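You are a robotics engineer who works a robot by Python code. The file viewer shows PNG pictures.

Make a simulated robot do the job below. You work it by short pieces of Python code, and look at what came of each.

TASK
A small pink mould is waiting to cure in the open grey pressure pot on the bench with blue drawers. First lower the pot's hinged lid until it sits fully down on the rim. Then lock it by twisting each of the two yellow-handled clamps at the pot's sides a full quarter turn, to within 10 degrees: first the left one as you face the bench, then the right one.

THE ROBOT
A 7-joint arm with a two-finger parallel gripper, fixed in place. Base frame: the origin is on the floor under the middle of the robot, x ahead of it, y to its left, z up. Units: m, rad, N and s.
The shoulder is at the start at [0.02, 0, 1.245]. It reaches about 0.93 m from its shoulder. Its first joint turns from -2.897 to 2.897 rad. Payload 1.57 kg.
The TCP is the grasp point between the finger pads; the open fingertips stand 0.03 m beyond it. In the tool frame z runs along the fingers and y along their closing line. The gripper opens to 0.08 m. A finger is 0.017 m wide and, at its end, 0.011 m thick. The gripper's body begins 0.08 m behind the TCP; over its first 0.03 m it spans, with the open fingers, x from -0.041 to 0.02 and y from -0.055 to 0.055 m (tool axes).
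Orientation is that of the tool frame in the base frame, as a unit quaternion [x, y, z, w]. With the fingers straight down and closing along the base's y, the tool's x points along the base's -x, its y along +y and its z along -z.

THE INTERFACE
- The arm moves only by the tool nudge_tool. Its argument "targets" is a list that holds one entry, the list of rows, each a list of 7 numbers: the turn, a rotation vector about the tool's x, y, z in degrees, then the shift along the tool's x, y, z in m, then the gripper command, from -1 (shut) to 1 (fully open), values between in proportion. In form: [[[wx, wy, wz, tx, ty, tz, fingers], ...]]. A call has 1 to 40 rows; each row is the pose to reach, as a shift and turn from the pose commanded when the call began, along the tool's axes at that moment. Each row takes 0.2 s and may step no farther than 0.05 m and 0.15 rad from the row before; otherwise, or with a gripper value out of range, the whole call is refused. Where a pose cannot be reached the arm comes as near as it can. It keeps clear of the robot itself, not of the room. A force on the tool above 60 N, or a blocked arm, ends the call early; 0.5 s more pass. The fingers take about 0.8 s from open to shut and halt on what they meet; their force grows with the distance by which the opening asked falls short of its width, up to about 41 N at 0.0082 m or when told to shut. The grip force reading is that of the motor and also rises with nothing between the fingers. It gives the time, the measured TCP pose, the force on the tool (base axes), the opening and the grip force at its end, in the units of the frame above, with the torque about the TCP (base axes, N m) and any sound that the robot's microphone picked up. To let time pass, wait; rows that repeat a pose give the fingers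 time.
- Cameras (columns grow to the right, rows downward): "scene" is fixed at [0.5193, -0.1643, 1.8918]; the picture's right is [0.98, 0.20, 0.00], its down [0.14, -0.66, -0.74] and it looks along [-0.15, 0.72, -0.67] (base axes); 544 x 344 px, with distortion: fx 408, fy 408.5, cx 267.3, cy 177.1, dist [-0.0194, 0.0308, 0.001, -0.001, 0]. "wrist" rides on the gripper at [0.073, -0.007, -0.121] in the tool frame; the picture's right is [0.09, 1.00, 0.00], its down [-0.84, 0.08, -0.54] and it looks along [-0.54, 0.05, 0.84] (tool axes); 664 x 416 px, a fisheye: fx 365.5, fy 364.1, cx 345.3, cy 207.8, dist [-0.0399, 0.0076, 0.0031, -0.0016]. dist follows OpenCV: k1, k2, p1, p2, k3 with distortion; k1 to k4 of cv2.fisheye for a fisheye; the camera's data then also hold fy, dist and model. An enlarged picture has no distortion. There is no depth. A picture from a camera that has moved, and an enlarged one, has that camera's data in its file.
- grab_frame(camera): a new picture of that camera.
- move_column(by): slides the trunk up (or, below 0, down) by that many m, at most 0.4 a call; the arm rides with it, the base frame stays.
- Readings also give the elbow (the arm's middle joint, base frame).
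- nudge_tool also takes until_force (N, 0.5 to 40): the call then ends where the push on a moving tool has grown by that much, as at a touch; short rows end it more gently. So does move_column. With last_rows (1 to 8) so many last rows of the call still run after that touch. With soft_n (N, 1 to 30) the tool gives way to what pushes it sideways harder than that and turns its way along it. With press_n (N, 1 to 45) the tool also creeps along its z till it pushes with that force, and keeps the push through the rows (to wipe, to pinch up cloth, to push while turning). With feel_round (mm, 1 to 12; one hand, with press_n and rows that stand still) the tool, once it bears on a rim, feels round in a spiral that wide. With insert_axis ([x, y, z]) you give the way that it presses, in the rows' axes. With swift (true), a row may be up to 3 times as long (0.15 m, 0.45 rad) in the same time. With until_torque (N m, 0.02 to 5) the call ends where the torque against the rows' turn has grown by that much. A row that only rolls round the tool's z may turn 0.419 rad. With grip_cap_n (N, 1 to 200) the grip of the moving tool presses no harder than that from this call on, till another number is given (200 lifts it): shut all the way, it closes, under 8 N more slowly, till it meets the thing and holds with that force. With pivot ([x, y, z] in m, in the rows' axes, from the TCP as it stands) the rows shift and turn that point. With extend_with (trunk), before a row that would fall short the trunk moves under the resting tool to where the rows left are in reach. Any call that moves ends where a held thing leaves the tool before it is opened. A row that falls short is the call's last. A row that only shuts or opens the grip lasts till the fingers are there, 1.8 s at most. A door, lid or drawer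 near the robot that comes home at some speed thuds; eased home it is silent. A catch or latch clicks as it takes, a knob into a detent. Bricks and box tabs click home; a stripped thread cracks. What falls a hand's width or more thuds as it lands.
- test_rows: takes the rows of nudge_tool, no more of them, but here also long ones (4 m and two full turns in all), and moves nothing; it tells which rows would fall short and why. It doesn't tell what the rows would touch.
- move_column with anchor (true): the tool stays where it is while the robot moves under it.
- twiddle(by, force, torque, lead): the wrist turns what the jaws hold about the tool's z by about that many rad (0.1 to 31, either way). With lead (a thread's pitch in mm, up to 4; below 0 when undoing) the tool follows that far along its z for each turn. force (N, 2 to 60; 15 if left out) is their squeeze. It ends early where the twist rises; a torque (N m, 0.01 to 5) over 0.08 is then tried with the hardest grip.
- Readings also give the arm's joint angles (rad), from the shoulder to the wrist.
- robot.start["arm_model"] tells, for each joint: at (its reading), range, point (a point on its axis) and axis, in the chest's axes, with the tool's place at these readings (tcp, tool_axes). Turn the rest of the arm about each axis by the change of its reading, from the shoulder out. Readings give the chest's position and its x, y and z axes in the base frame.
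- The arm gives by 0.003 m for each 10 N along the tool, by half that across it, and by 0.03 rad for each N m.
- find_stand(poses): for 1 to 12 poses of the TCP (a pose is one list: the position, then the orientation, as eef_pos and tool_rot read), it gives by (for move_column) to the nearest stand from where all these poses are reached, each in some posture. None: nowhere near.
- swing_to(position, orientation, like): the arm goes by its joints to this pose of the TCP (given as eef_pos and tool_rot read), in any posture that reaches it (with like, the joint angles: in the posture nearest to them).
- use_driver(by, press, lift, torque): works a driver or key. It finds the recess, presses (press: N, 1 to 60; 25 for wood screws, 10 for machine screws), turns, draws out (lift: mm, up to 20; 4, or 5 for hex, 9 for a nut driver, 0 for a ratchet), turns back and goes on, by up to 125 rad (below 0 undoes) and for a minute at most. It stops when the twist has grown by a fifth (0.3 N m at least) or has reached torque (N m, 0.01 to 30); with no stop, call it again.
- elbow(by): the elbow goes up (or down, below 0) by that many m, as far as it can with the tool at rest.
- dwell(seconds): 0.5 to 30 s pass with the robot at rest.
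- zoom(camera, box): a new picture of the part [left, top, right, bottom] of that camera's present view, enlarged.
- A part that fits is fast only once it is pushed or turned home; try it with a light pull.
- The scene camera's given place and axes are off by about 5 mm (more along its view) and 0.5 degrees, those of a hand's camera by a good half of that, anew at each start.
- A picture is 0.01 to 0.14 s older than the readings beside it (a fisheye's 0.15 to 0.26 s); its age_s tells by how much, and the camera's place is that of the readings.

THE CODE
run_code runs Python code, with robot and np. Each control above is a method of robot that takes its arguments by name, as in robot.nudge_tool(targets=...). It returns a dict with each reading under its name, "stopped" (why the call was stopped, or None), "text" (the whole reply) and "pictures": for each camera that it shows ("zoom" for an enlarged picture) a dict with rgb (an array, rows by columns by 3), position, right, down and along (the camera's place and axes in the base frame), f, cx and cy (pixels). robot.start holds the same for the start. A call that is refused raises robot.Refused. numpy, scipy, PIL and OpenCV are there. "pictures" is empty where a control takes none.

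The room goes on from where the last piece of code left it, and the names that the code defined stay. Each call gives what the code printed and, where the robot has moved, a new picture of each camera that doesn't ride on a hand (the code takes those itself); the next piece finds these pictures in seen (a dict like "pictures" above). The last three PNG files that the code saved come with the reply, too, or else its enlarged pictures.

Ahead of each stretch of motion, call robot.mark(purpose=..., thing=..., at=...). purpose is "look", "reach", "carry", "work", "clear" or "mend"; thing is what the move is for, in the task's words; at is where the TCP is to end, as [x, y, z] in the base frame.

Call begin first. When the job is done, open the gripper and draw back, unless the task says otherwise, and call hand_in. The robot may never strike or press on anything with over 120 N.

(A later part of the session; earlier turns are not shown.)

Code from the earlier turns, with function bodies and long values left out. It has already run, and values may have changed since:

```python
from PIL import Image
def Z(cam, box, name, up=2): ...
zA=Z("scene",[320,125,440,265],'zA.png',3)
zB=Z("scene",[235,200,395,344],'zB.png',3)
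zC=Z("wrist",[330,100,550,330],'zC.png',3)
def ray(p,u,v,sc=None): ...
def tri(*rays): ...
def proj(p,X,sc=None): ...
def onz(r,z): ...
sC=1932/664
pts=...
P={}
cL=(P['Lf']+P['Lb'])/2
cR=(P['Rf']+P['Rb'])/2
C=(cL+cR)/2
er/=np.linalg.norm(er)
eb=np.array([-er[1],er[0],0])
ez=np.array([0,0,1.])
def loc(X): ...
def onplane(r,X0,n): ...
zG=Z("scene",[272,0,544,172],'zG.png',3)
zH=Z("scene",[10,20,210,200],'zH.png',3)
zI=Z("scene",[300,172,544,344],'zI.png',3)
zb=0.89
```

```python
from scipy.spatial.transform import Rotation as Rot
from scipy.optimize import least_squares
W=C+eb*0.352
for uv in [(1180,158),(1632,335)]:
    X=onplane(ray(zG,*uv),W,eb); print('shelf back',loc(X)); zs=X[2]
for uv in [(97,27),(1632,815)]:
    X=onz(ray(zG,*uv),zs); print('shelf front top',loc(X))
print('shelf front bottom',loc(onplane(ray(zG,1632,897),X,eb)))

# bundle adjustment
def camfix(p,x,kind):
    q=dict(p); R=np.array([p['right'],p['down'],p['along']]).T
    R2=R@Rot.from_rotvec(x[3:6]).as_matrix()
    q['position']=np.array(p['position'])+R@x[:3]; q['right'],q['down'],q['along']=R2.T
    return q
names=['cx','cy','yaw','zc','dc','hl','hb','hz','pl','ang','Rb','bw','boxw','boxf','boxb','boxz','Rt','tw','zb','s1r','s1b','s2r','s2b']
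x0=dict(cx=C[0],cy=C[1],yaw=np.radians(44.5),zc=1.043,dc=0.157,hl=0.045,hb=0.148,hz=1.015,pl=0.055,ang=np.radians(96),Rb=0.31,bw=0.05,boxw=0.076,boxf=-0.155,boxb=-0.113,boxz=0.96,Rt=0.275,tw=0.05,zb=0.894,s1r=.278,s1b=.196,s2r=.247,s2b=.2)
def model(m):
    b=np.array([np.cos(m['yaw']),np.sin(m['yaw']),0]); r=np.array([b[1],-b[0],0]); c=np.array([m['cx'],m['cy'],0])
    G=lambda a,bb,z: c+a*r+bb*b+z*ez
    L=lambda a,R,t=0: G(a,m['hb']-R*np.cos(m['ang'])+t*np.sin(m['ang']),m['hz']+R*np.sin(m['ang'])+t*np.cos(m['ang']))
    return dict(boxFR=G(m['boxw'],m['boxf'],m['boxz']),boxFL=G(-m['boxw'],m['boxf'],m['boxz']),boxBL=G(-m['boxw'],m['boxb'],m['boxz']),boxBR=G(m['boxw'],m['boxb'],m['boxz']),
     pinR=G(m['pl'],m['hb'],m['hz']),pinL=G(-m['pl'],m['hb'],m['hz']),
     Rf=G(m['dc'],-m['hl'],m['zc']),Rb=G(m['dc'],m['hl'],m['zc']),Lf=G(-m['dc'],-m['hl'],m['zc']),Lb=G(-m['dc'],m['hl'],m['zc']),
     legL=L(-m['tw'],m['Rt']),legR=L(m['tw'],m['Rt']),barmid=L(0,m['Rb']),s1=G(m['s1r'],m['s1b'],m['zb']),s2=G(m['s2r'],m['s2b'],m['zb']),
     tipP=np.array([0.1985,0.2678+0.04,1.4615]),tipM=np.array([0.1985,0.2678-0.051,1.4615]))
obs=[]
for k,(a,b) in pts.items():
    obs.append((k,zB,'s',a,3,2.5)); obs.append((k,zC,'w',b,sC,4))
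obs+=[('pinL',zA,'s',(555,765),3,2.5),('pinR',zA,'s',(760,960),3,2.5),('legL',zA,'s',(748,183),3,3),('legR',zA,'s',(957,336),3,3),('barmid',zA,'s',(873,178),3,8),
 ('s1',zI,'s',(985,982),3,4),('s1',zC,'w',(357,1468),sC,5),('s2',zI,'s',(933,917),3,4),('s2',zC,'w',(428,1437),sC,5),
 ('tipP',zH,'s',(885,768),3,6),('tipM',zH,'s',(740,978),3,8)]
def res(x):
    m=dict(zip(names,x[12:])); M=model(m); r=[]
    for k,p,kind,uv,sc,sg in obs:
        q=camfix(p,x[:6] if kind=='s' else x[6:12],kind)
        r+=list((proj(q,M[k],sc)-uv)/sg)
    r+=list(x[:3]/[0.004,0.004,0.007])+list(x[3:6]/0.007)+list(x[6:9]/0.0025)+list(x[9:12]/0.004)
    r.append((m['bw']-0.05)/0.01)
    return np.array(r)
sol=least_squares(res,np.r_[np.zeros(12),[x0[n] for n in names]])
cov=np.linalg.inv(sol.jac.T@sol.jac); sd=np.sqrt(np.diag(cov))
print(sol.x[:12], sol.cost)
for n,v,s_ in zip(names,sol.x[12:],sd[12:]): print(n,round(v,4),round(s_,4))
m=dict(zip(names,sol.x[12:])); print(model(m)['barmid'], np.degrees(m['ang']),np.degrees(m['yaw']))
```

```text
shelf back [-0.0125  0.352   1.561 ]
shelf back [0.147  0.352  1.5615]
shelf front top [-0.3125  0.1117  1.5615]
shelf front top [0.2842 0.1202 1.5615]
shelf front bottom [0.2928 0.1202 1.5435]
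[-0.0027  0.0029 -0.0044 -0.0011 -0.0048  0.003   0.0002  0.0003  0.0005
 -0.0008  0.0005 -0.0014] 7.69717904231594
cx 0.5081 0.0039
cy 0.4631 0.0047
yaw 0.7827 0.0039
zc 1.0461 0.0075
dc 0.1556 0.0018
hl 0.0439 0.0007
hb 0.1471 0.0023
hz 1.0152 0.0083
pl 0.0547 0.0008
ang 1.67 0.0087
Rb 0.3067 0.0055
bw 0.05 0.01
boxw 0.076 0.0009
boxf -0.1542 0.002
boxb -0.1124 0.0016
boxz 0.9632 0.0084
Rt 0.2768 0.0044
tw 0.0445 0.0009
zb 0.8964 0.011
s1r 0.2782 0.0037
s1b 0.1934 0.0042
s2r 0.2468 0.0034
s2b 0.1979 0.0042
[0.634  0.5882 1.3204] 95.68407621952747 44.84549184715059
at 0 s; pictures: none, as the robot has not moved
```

```python
from scipy.spatial.transform import Slerp
C=np.array([m['cx'],m['cy'],0]); eb=np.array([np.cos(m['yaw']),np.sin(m['yaw']),0]); er=np.array([eb[1],-eb[0],0])
def G(a,b,z): return C+a*er+b*eb+z*ez
def Rpitch(al):
    al=np.radians(al); z=eb*np.cos(al)-ez*np.sin(al); x=-er; y=np.cross(z,x)
    return Rot.from_matrix(np.array([x,y,z]).T)
cmd={'p':np.array(robot.start['eef_pos']),'R':Rot.from_quat(robot.start['tool_rot']),'g':1.0}
def gcmd(w): return float(np.clip(2*w/0.08-1,-1,1))
def rows_from(poses):
    Ri=cmd['R'].inv(); out=[]
    for p,R,g in poses:
        out.append([float(v) for v in np.r_[np.degrees((Ri*R).as_rotvec()),Ri.apply(p-cmd['p']),g]])
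    return out
def check(poses):
    pp,RR=cmd['p'],cmd['R']; a=b=0
    for p,R,g in poses:
        a=max(a,np.linalg.norm(p-pp)); b=max(b,(RR.inv()*R).magnitude()); pp,RR=p,R
    return len(poses),round(a,4),round(b,4)
def ease(n): 
    t=np.arange(1,n+1)/n; return 0.5-0.5*np.cos(np.pi*t)
def line(p1,R1,g1,n,p0=None,R0=None,g0=None,ctrl=None):
    p0=cmd['p'] if p0 is None else p0; R0=cmd['R'] if R0 is None else R0; g0=cmd['g'] if g0 is None else g0
    sl=Slerp([0,1],Rot.concatenate([R0,R1])); out=[]
    for s in ease(n):
        s=min(1,max(0,s))
        if ctrl is None: p=p0+(p1-p0)*s
        else:
            Q=[p0]+list(ctrl)+[p1]
            while len(Q)>1: Q=[Q[i]*(1-s)+Q[i+1]*s for i in range(len(Q)-1)]
            p=Q[0]
        out.append((p,sl(s),g0+(g1-g0)*s))
    return out
last=None
def go(poses,**kw):
    global last
    r=robot.nudge_tool(targets=[rows_from(poses)],**kw); last=r
    if r['stopped'] is None and not any(k in kw for k in ('soft_n','press_n')):
        cmd['p'],cmd['R'],cmd['g']=poses[-1]
    else:
        cmd['p']=np.array(r['eef_pos']); cmd['R']=Rot.from_quat(r['tool_rot']); cmd['g']=poses[-1][2]
    print(r['text']); print('stopped',r['stopped'],'loc',loc(np.array(r['eef_pos'])),'err',np.array(r['eef_pos'])-poses[-1][0],'rot err deg',np.degrees((poses[-1][1].inv()*Rot.from_quat(r['tool_rot'])).as_rotvec()))
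    return r
bar=model(m)['barmid']; R30=Rpitch(30); tz=R30.apply([0,0,1])
pre=bar-tz*0.09
path=line(pre,R30,gcmd(0.022),18); print(check(path))
arc=[]
for t in np.linspace(0,1,14):
    a=m['ang']*(1-t); R=Rpitch(30-10*t)
    arc.append((G(0,m['hb']-m['Rb']*np.cos(a),m['hz']+m['Rb']*np.sin(a))-R.apply([0,0,0.012]),R,-1))
print(robot.test_rows(targets=[rows_from(path+arc)])['text'])
```

```text
(18, np.float64(0.0417), 0.1118)
every row is in reach
at 0 s; pictures: scene
```

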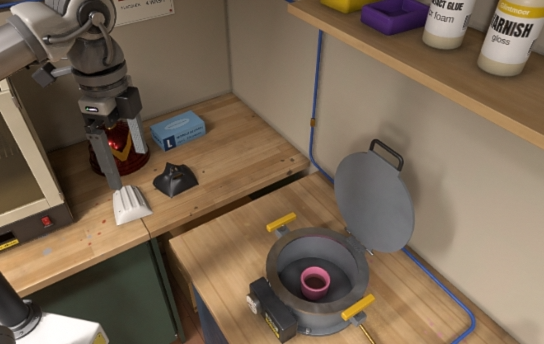

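```python
robot.mark(purpose="reach",thing="the pot's hinged lid (its handle)",at=[float(v) for v in bar-tz*0.012])
r=go(path)
w1=robot.grab_frame(camera="wrist")['pictures']['wrist']; Image.fromarray(w1['rgb']).resize((1328,832),Image.LANCZOS).save('w1.png')
zJ=Z("wrist",[230,60,450,280],'zJ.png',2)
zK=Z("scene",[310,90,430,200],'zK.png',3)
```

```text
time: 4.2
eef_pos: [0.5786, 0.5315, 1.3654]
tool_rot: [0.335, 0.8, 0.461, 0.191]
force: [0.0, -0.7, 0.1]
torque: [0.03, 0.01, -0.02]
finger_gap: 0.0222
grip_force: 0.0
joint angles: [-0.771, 0.625, -0.03, 1.159, 0.122, 0.316, 1.454]
elbow: [0.1931, 0.1671, 1.5191]
joints allow a turn about the tool's z of: [2.094, -5.236]
trunk travel left (down, up): [-0.425, 0.055]
chest position: [0.0005, 0.0002, 1.2446]
chest axes: [[1.0, 0.0, 0.0], [0.0, 1.0, 0.0001], [0.0, -0.0001, 1.0]]
stopped None loc [0.0012 0.0982 1.3654] err [-0.0001 -0.0018  0.    ] rot err deg [ 0.1725 -0.0627  0.2526]
zJ.png {'position': array([0.4512, 0.5085, 1.4215]), 'right': array([0.2932, 0.4169, 0.8604]), 'down': array([ 0.2836, -0.8973,  0.3382]), 'along': array([ 0.913 ,  0.145 , -0.3813]), 'f': 995.4, 'cx': 349.0, 'cy': 452.4, 'age_s': 0.229, 'up': 2} (664, 664, 3)
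zK.png {'position': array([ 0.5193, -0.1643,  1.8918]), 'right': array([0.9793, 0.2023, 0.    ]), 'down': array([ 0.1363, -0.6599, -0.7389]), 'along': array([-0.1494,  0.7236, -0.6738]), 'f': 1278.4, 'cx': -51.1, 'cy': 273.8, 'age_s': 0.099, 'up': 3} (346, 544, 3)
at 4 s; pictures: scene, w1.png, zJ.png, zK.png
```

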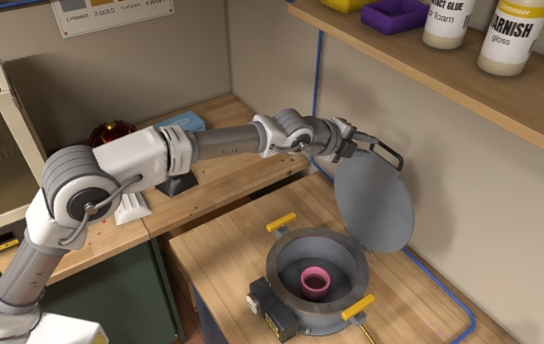

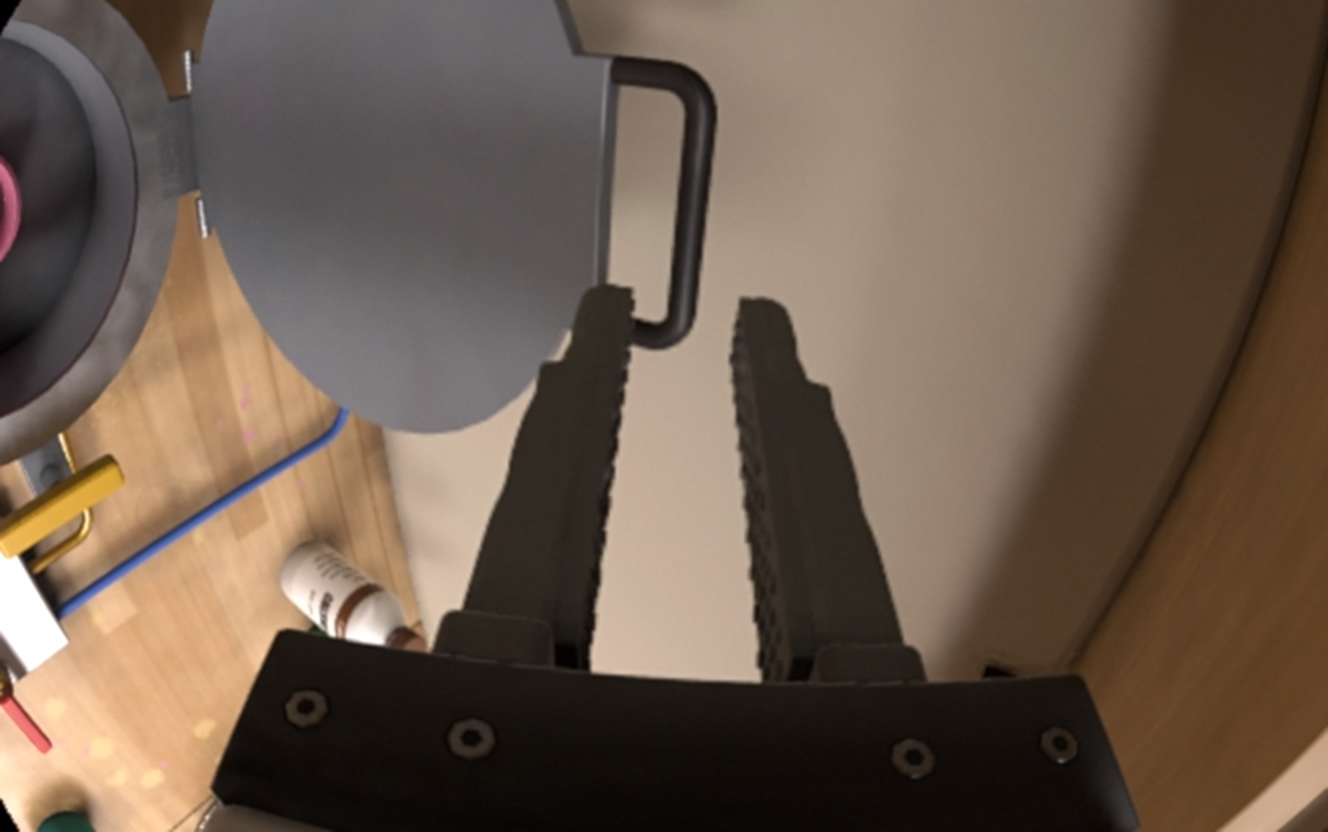

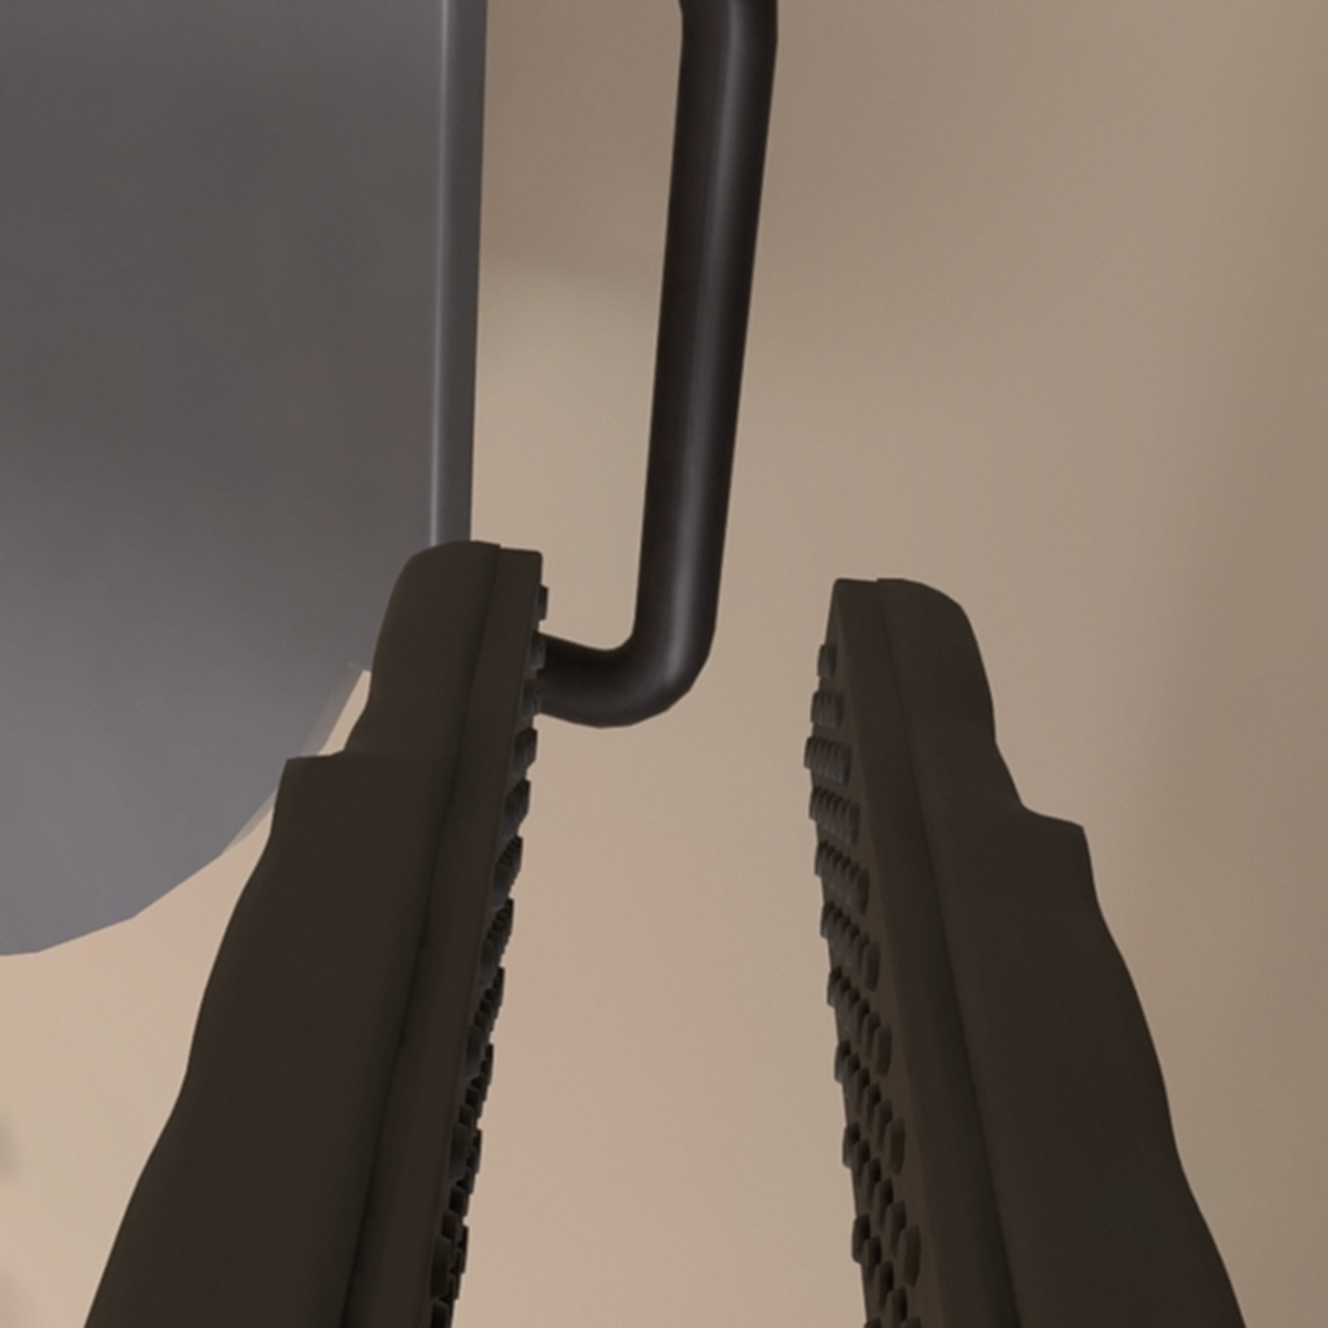

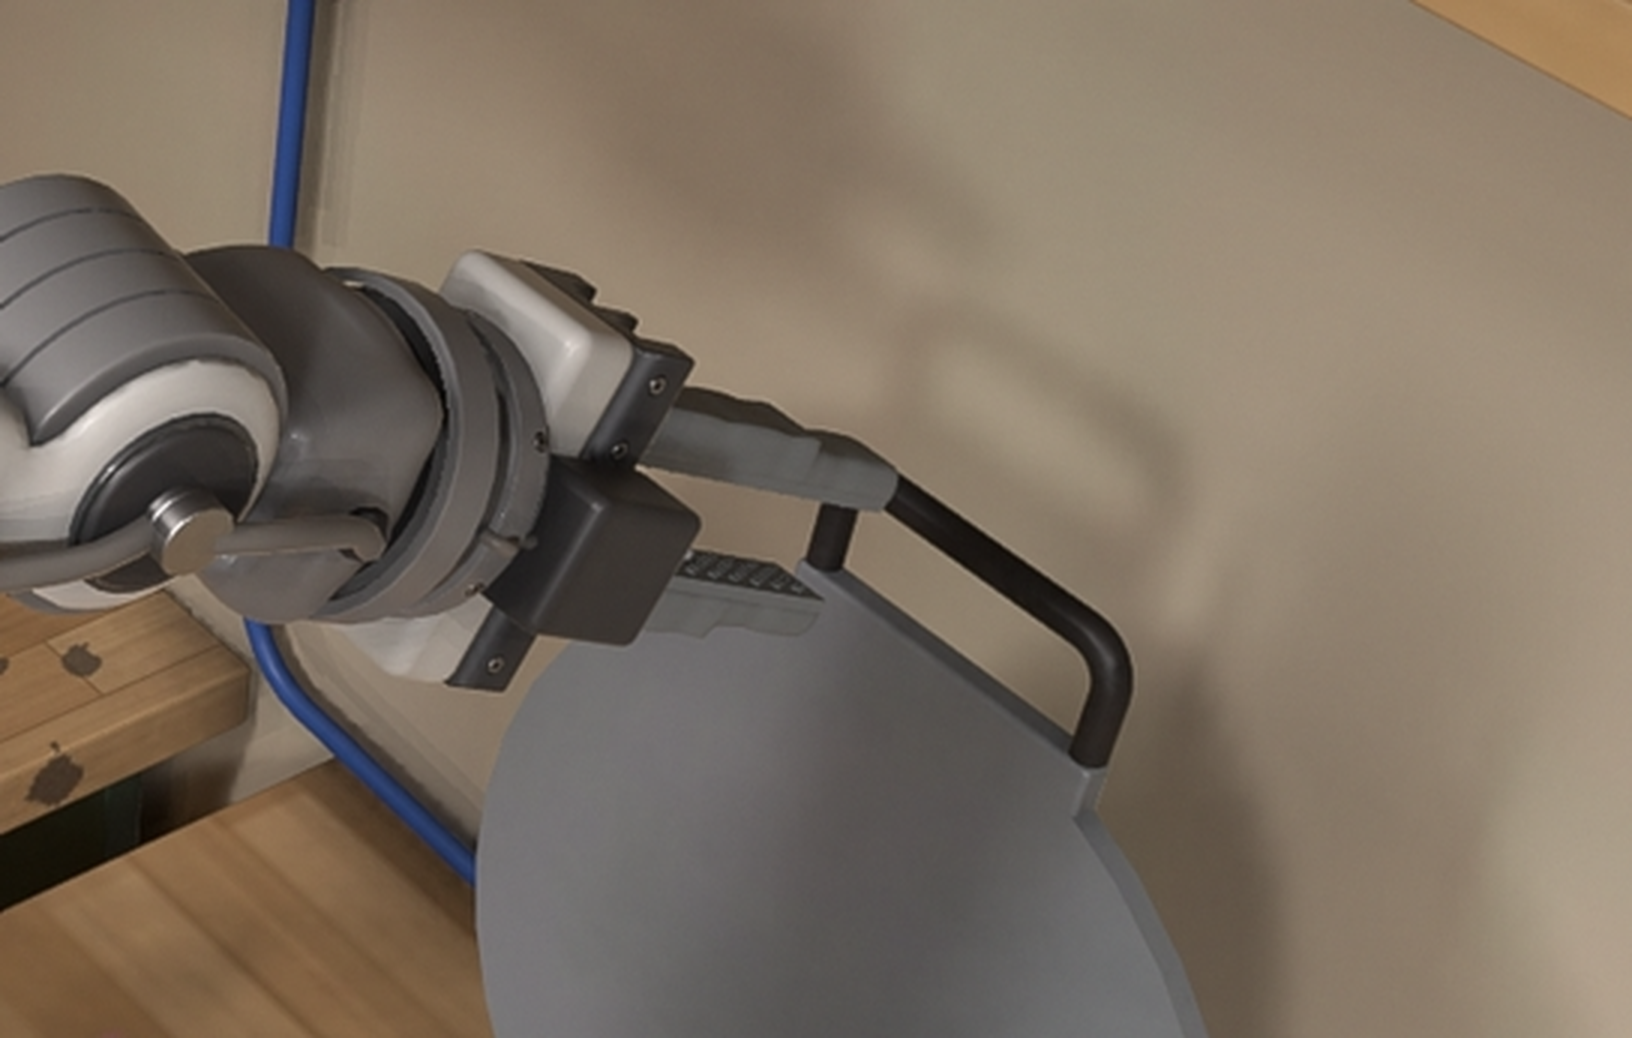

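```python
zL=Z("wrist",[250,10,410,190],'zL.png',2)
zM=Z("wrist",[50,10,170,130],'zM.png',2)
zN=Z("wrist",[0,200,90,290],'zN.png',2)
```

```text
zL.png {'position': array([0.4512, 0.5085, 1.4215]), 'right': array([0.2932, 0.4169, 0.8604]), 'down': array([ 0.2836, -0.8973,  0.3382]), 'along': array([ 0.913 ,  0.145 , -0.3813]), 'f': 1140.6, 'cx': 389.2, 'cy': 719.9, 'age_s': 0.229, 'up': 2} (664, 664, 3)
zM.png {'position': array([0.4512, 0.5085, 1.4215]), 'right': array([0.2932, 0.4169, 0.8604]), 'down': array([ 0.2836, -0.8973,  0.3382]), 'along': array([ 0.913 ,  0.145 , -0.3813]), 'f': 862.6, 'cx': 1126.3, 'cy': 813.4, 'age_s': 0.229, 'up': 2} (664, 664, 3)
zN.png {'position': array([0.4512, 0.5085, 1.4215]), 'right': array([0.2932, 0.4169, 0.8604]), 'down': array([ 0.2836, -0.8973,  0.3382]), 'along': array([ 0.913 ,  0.145 , -0.3813]), 'f': 1005.5, 'cx': 1530.4, 'cy': 165.8, 'age_s': 0.229, 'up': 2} (664, 664, 3)
at 4 s; pictures: zL.png, zM.png, zN.png
```

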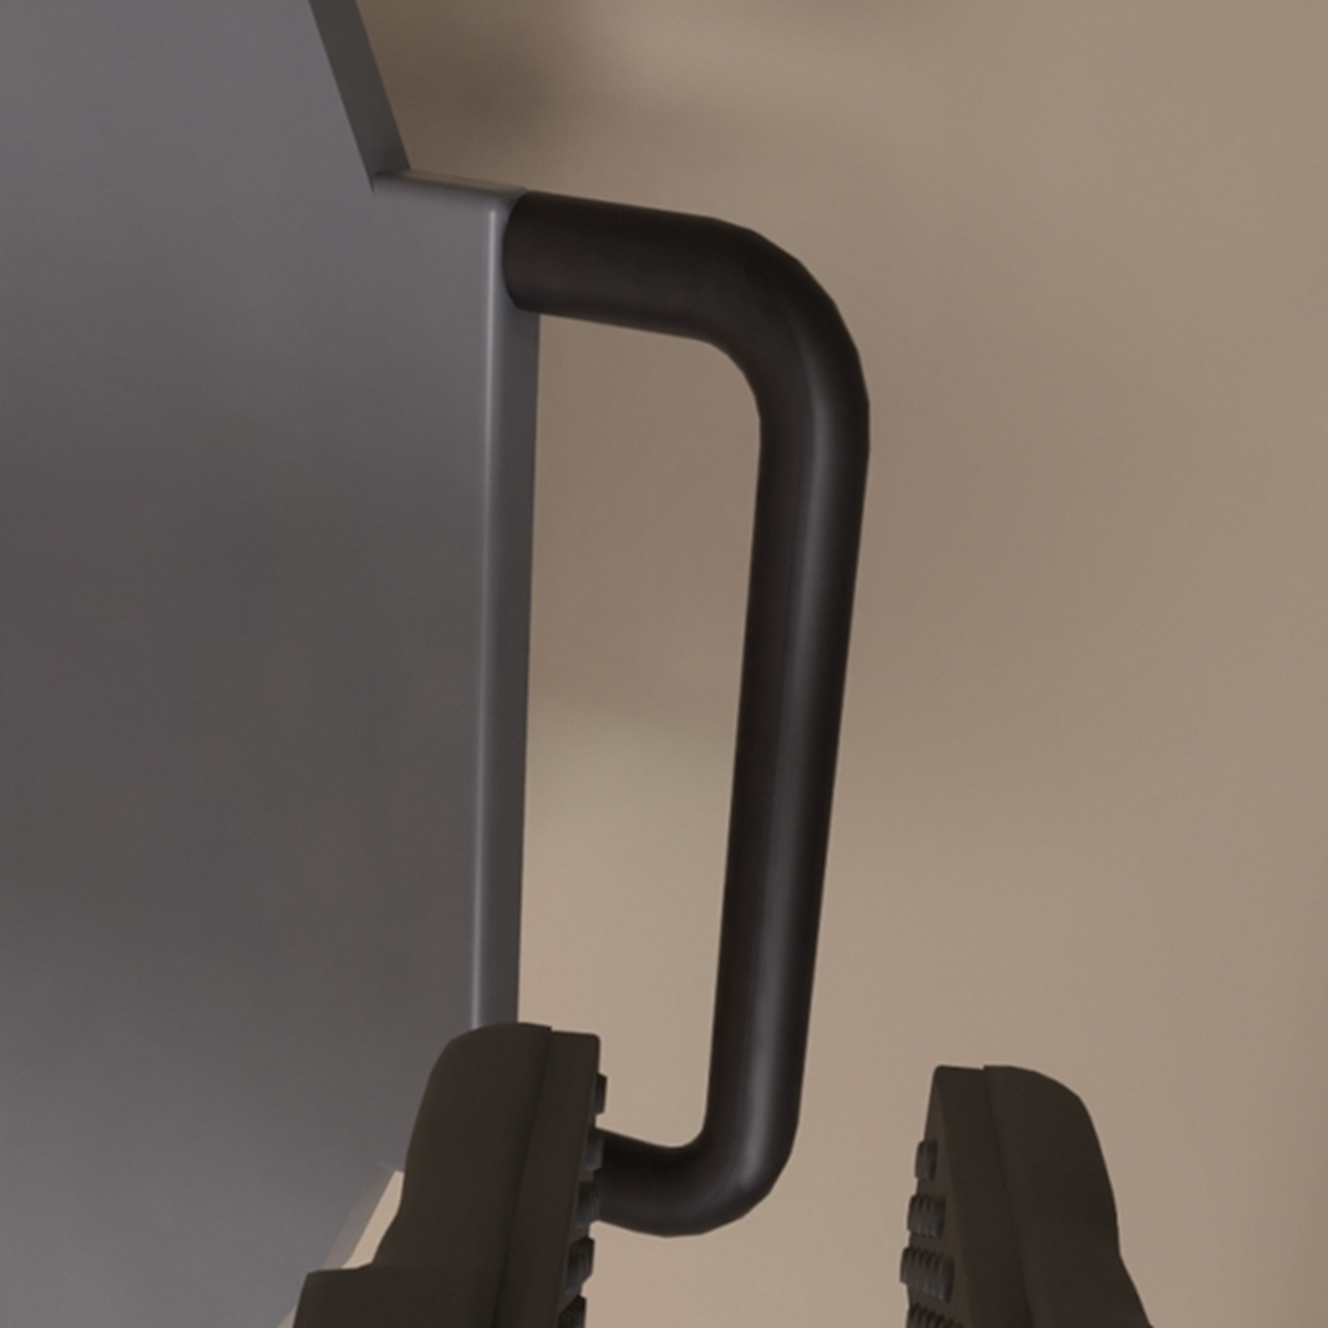

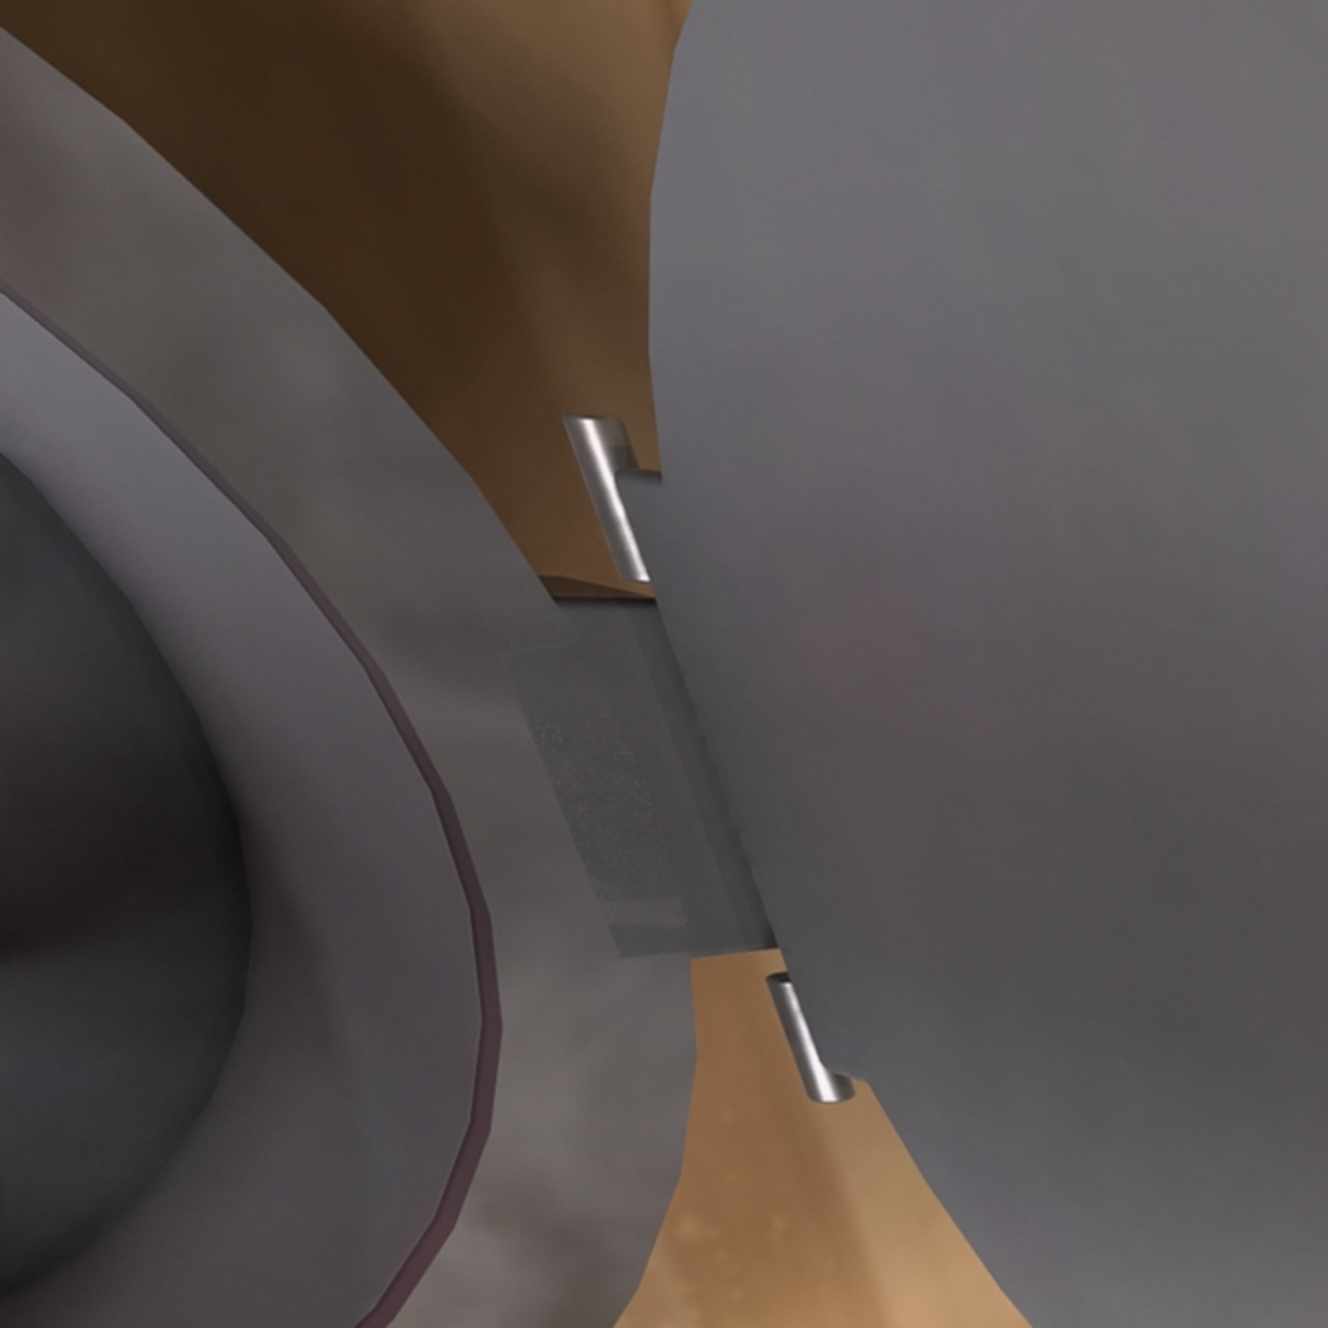

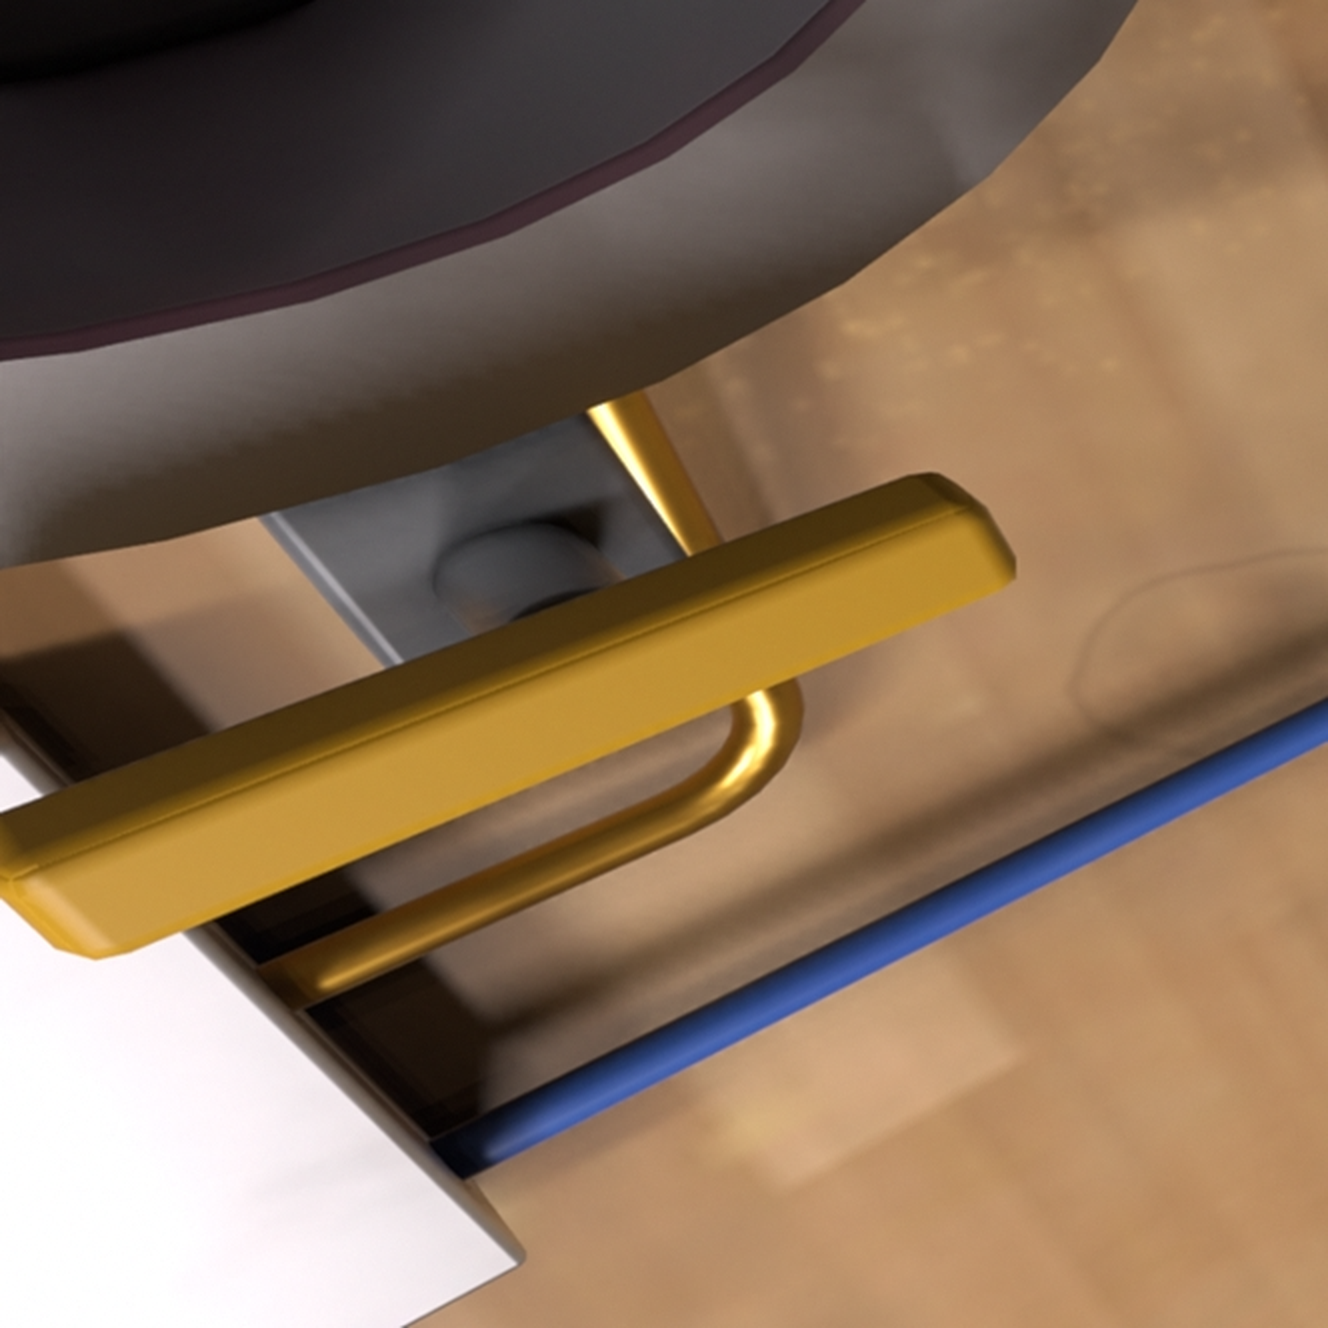

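```python
pT=np.array(last['eef_pos']); RT=Rot.from_quat(last['tool_rot'])
names2=names+['toff']
def model2(m):
    M=model(m)
    b=np.array([np.cos(m['yaw']),np.sin(m['yaw']),0]); r=np.array([b[1],-b[0],0]); c=np.array([m['cx'],m['cy'],0])
    Gm=lambda a,bb,z: c+a*r+bb*b+z*ez
    L=lambda a,R,t=0: Gm(a,m['hb']-R*np.cos(m['ang'])+t*np.sin(m['ang']),m['hz']+R*np.sin(m['ang'])+t*np.cos(m['ang']))
    t=m['toff']
    M.update(legL=L(-m['tw'],m['Rt'],t),legR=L(m['tw'],m['Rt'],t),barmid=L(0,m['Rb'],t),cL=L(-m['tw'],m['Rb'],t),cR=L(m['tw'],m['Rb'],t))
    M['tipmid']=pT+RT.apply([0.0085,0,0.03]); M['tipLo']=pT+RT.apply([-0.0085,-0.0115,0.03])
    return M
obs2=[o for o in obs if o[0]!='barmid']+[('legL',zL,'w',(522,251),2,5),('pinL',zM,'w',(594,418),2,5),('pinR',zM,'w',(832,1092),2,5),('Rb',zN,'w',(990,535),2,10),('Rf',zN,'w',(60,912),2,10),
  ('legL',zK,'s',(825,566),3,3),('legR',zK,'s',(1089,760),3,3),('tipLo',zK,'s',(822,599),3,8),('tipmid',zL,'w',(768,1051.5),2,np.array([5,20]))]
lobs=[(('cL','cR'),zL,'w',(813,480),2,3),(('cL','cR'),zL,'w',(756,1100),2,3),(('legL','cL'),zL,'w',(690,277),2,3),(('legR','cR'),zL,'w',(605,1175),2,3),(('legR','cR'),zL,'w',(660,1190),2,4),
  (('cL','cR'),zK,'s',(920,505),3,3),(('cL','cR'),zK,'s',(1070,617),3,3),(('cL','cR'),zA,'s',(810,135),3,3),(('cL','cR'),zA,'s',(940,224),3,3)]
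def res2(x,verbose=False):
    m=dict(zip(names2,x[12:])); M=model2(m); r=[]
    for k,p,kind,uv,sc,sg in obs2:
        q=camfix(p,x[:6] if kind=='s' else x[6:12],kind); e=proj(q,M[k],sc)-uv
        if verbose: print(k,kind,e.round(1))
        r+=list(e/sg)
    for (a,b),p,kind,uv,sc,sg in lobs:
        q=camfix(p,x[:6] if kind=='s' else x[6:12],kind); A=proj(q,M[a],sc);B=proj(q,M[b],sc); d=(B-A)/np.linalg.norm(B-A); w=np.array(uv)-A
        e=d[0]*w[1]-d[1]*w[0]
        if verbose: print(a,b,kind,round(e,1))
        r.append(e/sg)
    r+=list(x[:3]/[0.004,0.004,0.007])+list(x[3:6]/0.007)+list(x[6:9]/0.0025)+list(x[9:12]/0.004)
    r.append((m['bw']-0.05)/0.01); r.append(m['toff']/0.003)
    return np.array(r)
sol2=least_squares(res2,np.r_[sol.x,0]); res2(sol2.x,True)
sd=np.sqrt(np.diag(np.linalg.inv(sol2.jac.T@sol2.jac)))
print(sol2.x[:12], sol2.cost)
for n,v,s_ in zip(names2,sol2.x[12:],sd[12:]): print(n,round(v,4),round(s_,4))
m2=dict(zip(names2,sol2.x[12:])); M2=model2(m2); print(M2['barmid'], np.degrees(m2['ang']),np.degrees(m2['yaw']))
print('bar in tool',RT.inv().apply(M2['barmid']-pT),'tab',RT.inv().apply((M2['legL']+M2['legR'])/2-pT))
d=(M2['barmid']-zL['position'])@zL['along']; print('bar dia',101/2/zL['f']*d)
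```

```text
boxFR s [0.5 1.6]
boxFR w [-2.3 -2.2]
boxFL s [ 0.7 -1.3]
boxFL w [ 4.2 -1.4]
boxBL s [-0.9  0.7]
boxBL w [-2.1  7.3]
boxBR s [-1.1 -0.1]
boxBR w [ 1.1 -1.5]
pinR s [0.7 2.3]
pinR w [ 1.9 -2.1]
Rf s [ 1.2 -1.6]
Rf w [1.1 0.4]
Rb s [-0.6  0.7]
Rb w [0.7 1.4]
Lf s [0.5 1. ]
Lf w [-1.3 -5.6]
Lb s [0.1 0.1]
Lb w [-0.1  2. ]
pinL s [-0.6 -2.9]
pinR s [-0.6 -0.6]
legL s [0.8 1.1]
legR s [-0.2  2.1]
s1 s [ 0.1 -0.7]
s1 w [-0.9 -0.2]
s2 s [0.1 0.4]
s2 w [ 0.5 -0.2]
tipP s [-1.7 -0.9]
tipM s [-3.2  0.5]
legL w [-0.2 -0.6]
pinL w [0.7 1.5]
pinR w [-1.4 -1.7]
Rb w [0.3 6.6]
Rf w [1.  1.3]
legL s [-0.5 -2.3]
legR s [ 0.2 -0.4]
tipLo s [4.4 2.5]
tipmid w [-1.3 -2.2]
cL cR w 1.2
cL cR w -1.3
legL cL w -0.5
legR cR w 0.6
legR cR w -0.7
cL cR s -3.4
cL cR s 0.7
cL cR s 2.9
cL cR s -0.1
[-0.0012  0.0019 -0.0107 -0.0026 -0.0032  0.0005 -0.0004  0.0008  0.0015
  0.0015  0.0055 -0.0042] 12.87085987620479
cx 0.5128 0.0014
cy 0.4695 0.0014
yaw 0.7859 0.0022
zc 1.0357 0.0026
dc 0.1579 0.0007
hl 0.0447 0.0004
hb 0.15 0.0011
hz 1.004 0.003
pl 0.0559 0.0005
ang 1.6676 0.0114
Rb 0.3128 0.0022
bw 0.05 0.01
boxw 0.0771 0.0005
boxf -0.1569 0.001
boxb -0.1144 0.0009
boxz 0.9519 0.0032
Rt 0.2817 0.0021
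tw 0.0451 0.0003
zb 0.8808 0.0049
s1r 0.2832 0.0018
s1b 0.1986 0.0029
s2r 0.2512 0.0017
s2b 0.2032 0.0029
toff -0.0001 0.003
[0.64   0.5969 1.3154] 95.54476527585265 45.03059606014646
bar in tool [0.0032 0.0019 0.1027] tab [ 0.0031 -0.0264  0.1157]
bar dia 0.009992247776934023
at 4 s; pictures: none, as the robot has not moved
```

```python
m=m2
C=np.array([m['cx'],m['cy'],0]); eb=np.array([np.cos(m['yaw']),np.sin(m['yaw']),0]); er=np.array([eb[1],-eb[0],0])
bar=M2['barmid']; R30=Rpitch(30); tz=R30.apply([0,0,1])
robot.mark(purpose="reach",thing="the pot's hinged lid (its handle)",at=[float(v) for v in bar-tz*0.012])
path=line(bar-tz*0.012,R30,gcmd(0.022),7); print(check(path))
r=go(path)
zO=Z("wrist",[260,40,420,200],'zO.png',2)
zP=Z("scene",[340,115,430,195],'zP.png',2)
```

```text
(7, np.float64(0.0199), 0.0007)
time: 6.0
eef_pos: [0.633, 0.588, 1.3218]
tool_rot: [0.335, 0.8, 0.46, 0.191]
force: [0.2, 0.2, 0.3]
torque: [0.0, -0.02, 0.0]
finger_gap: 0.0222
grip_force: 0.1
joint angles: [-0.78, 0.955, -0.058, 0.688, 0.122, 0.457, 1.487]
elbow: [0.2451, 0.2181, 1.4249]
joints allow a turn about the tool's z of: [1.745, -4.887]
trunk travel left (down, up): [-0.425, 0.055]
chest position: [0.0005, 0.0003, 1.2446]
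chest axes: [[1.0, 0.0, 0.0], [0.0, 1.0, 0.0], [0.0, 0.0, 1.0]]
stopped None loc [0.0013 0.1688 1.3218] err [ 0.0003 -0.0016  0.0004] rot err deg [ 0.2639 -0.2609  0.3236]
zO.png {'position': array([0.505 , 0.5639, 1.3774]), 'right': array([0.292 , 0.4171, 0.8607]), 'down': array([ 0.2827, -0.8973,  0.3389]), 'along': array([ 0.9137,  0.1444, -0.3799]), 'f': 1351.1, 'cx': 354.5, 'cy': 692.8, 'age_s': 0.25, 'up': 2} (664, 664, 3)
zP.png {'position': array([ 0.5193, -0.1643,  1.8918]), 'right': array([0.9793, 0.2023, 0.    ]), 'down': array([ 0.1363, -0.6599, -0.7389]), 'along': array([-0.1494,  0.7236, -0.6738]), 'f': 1757.1, 'cx': -236.7, 'cy': 268.4, 'age_s': 0.087, 'up': 2} (346, 544, 3)
at 6 s; pictures: scene, zO.png, zP.png
```

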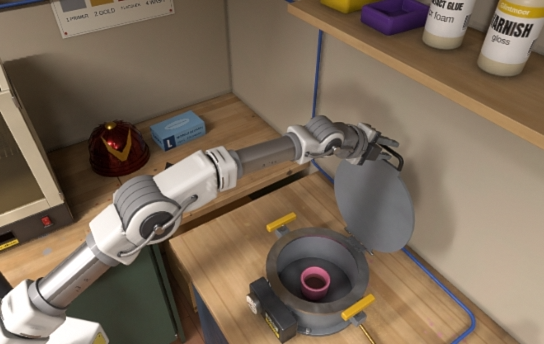

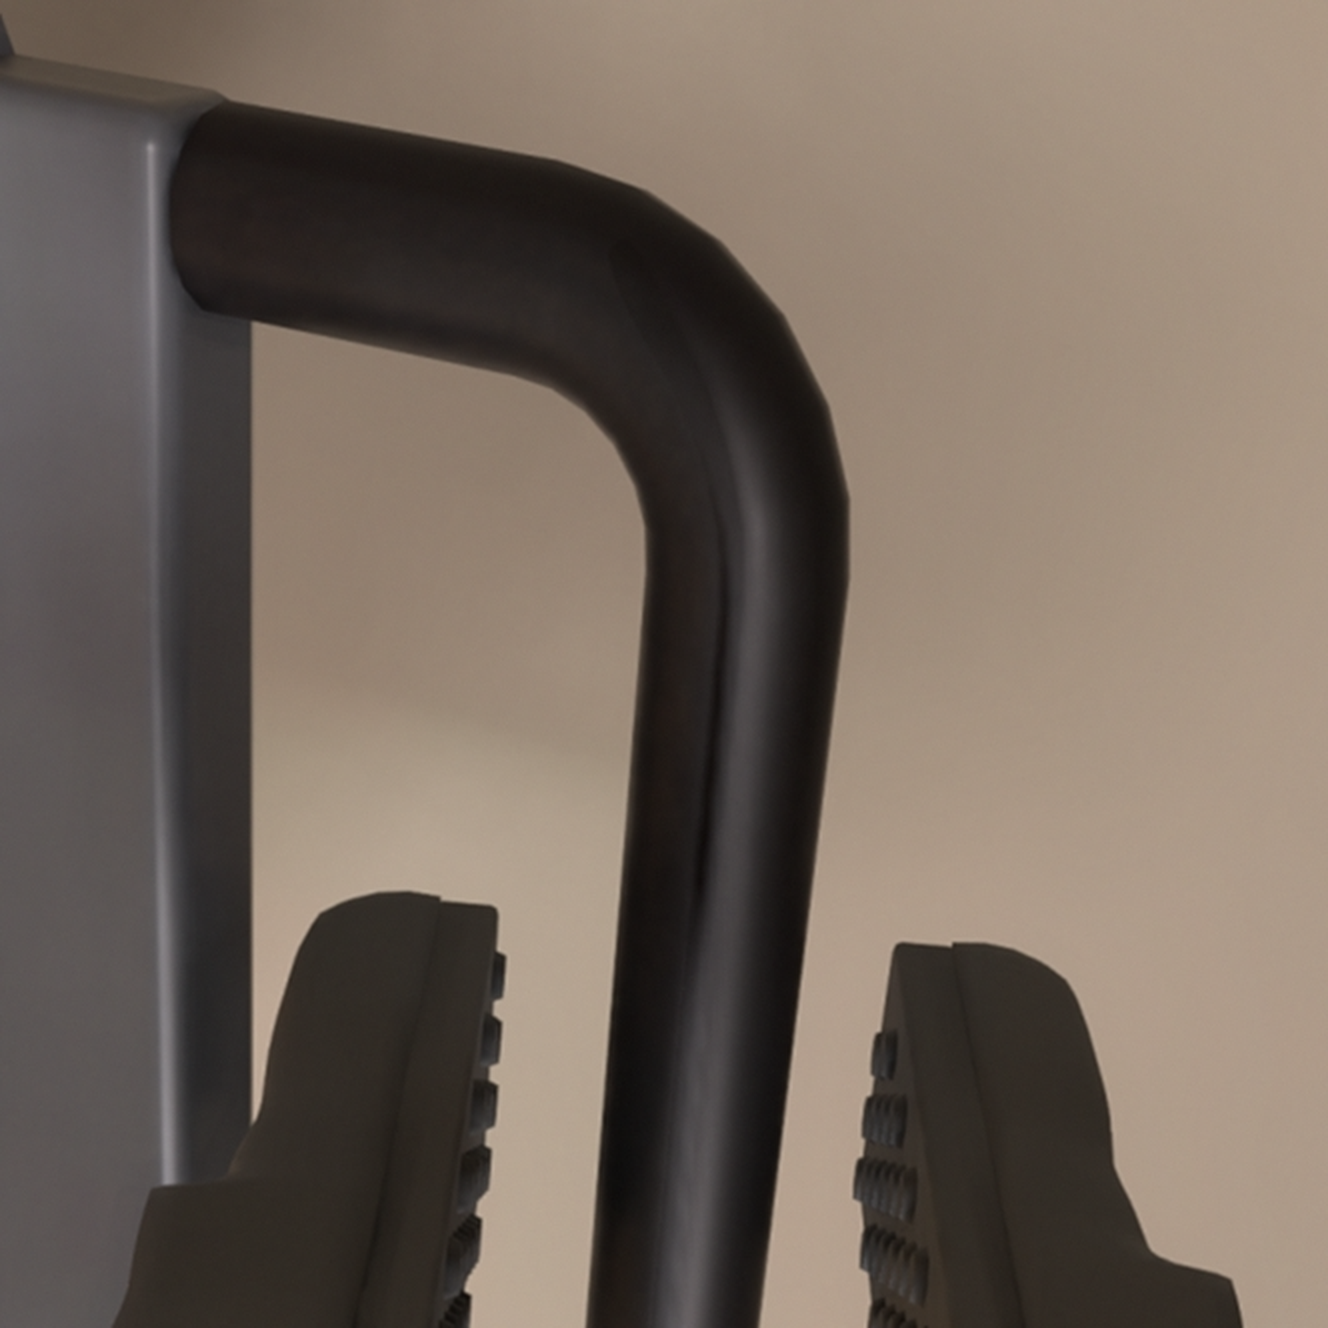

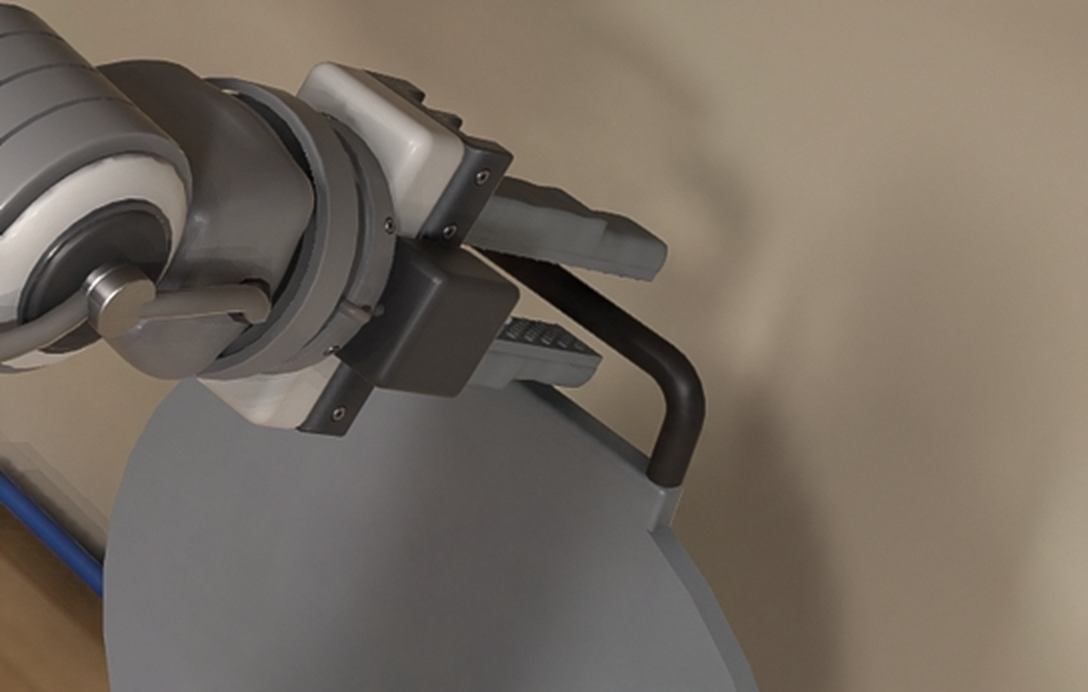

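```python
obs2+=[('legL',zO,'w',(222,208),2,np.array([10,5]))]
lobs+=[(('cL','cR'),zO,'w',(745,600),2,4),(('cL','cR'),zO,'w',(674,1320),2,4),(('legL','cL'),zO,'w',(520,266),2,4)]
print(proj(camfix(zO,sol2.x[6:12],'w'),M2['legL']))
sol3=least_squares(res2,sol2.x); m3=dict(zip(names2,sol3.x[12:])); M3=model2(m3)
print(sol3.cost,{k:round(v,4) for k,v in m3.items()})
pN=np.array(last['eef_pos']); RN=Rot.from_quat(last['tool_rot'])
bt=RN.inv().apply(M3['barmid']-pN); print('bar in tool',bt)
if abs(bt[2]-0.013)<0.004:
    robot.mark(purpose="reach",thing="the pot's hinged lid (its handle)",at=[float(v) for v in cmd['p']])
    r=go([(cmd['p'],cmd['R'],-1.0)],grip_cap_n=15)
```

```text
[220.6734 185.1911]
19.575363042317758 {'cx': np.float64(0.5124), 'cy': np.float64(0.4676), 'yaw': np.float64(0.7889), 'zc': np.float64(1.0386), 'dc': np.float64(0.1571), 'hl': np.float64(0.0445), 'hb': np.float64(0.1496), 'hz': np.float64(1.0069), 'pl': np.float64(0.0556), 'ang': np.float64(1.6725), 'Rb': np.float64(0.3105), 'bw': np.float64(0.05), 'boxw': np.float64(0.0767), 'boxf': np.float64(-0.1563), 'boxb': np.float64(-0.114), 'boxz': np.float64(0.9556), 'Rt': np.float64(0.2802), 'tw': np.float64(0.0447), 'zb': np.float64(0.8863), 's1r': np.float64(0.2825), 's1b': np.float64(0.1964), 's2r': np.float64(0.2507), 's2b': np.float64(0.2009), 'toff': np.float64(-0.0009)}
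bar in tool [ 0.0008 -0.0001  0.0114]
time: 7.4
eef_pos: [0.6319, 0.5888, 1.3216]
tool_rot: [0.333, 0.799, 0.463, 0.191]
force: [-0.3, 0.1, 1.1]
mean force: [-0.15, -0.16, 0.05]
torque: [0.15, 0.15, -0.14]
finger_gap: 0.0095
grip_force: 22.4
joint angles: [-0.777, 0.949, -0.052, 0.703, 0.126, 0.442, 1.478]
elbow: [0.2413, 0.2215, 1.428]
joints allow a turn about the tool's z of: [1.745, -4.887]
trunk travel left (down, up): [-0.425, 0.055]
chest position: [0.0005, 0.0003, 1.2446]
chest axes: [[1.0, 0.0, 0.0], [0.0, 1.0, 0.0], [0.0, 0.0, 1.0]]
stopped None loc [-0.      0.1686  1.3216] err [-0.0008 -0.0008  0.0002] rot err deg [-0.1079 -0.0631  0.2439]
at 7 s; pictures: scene
```

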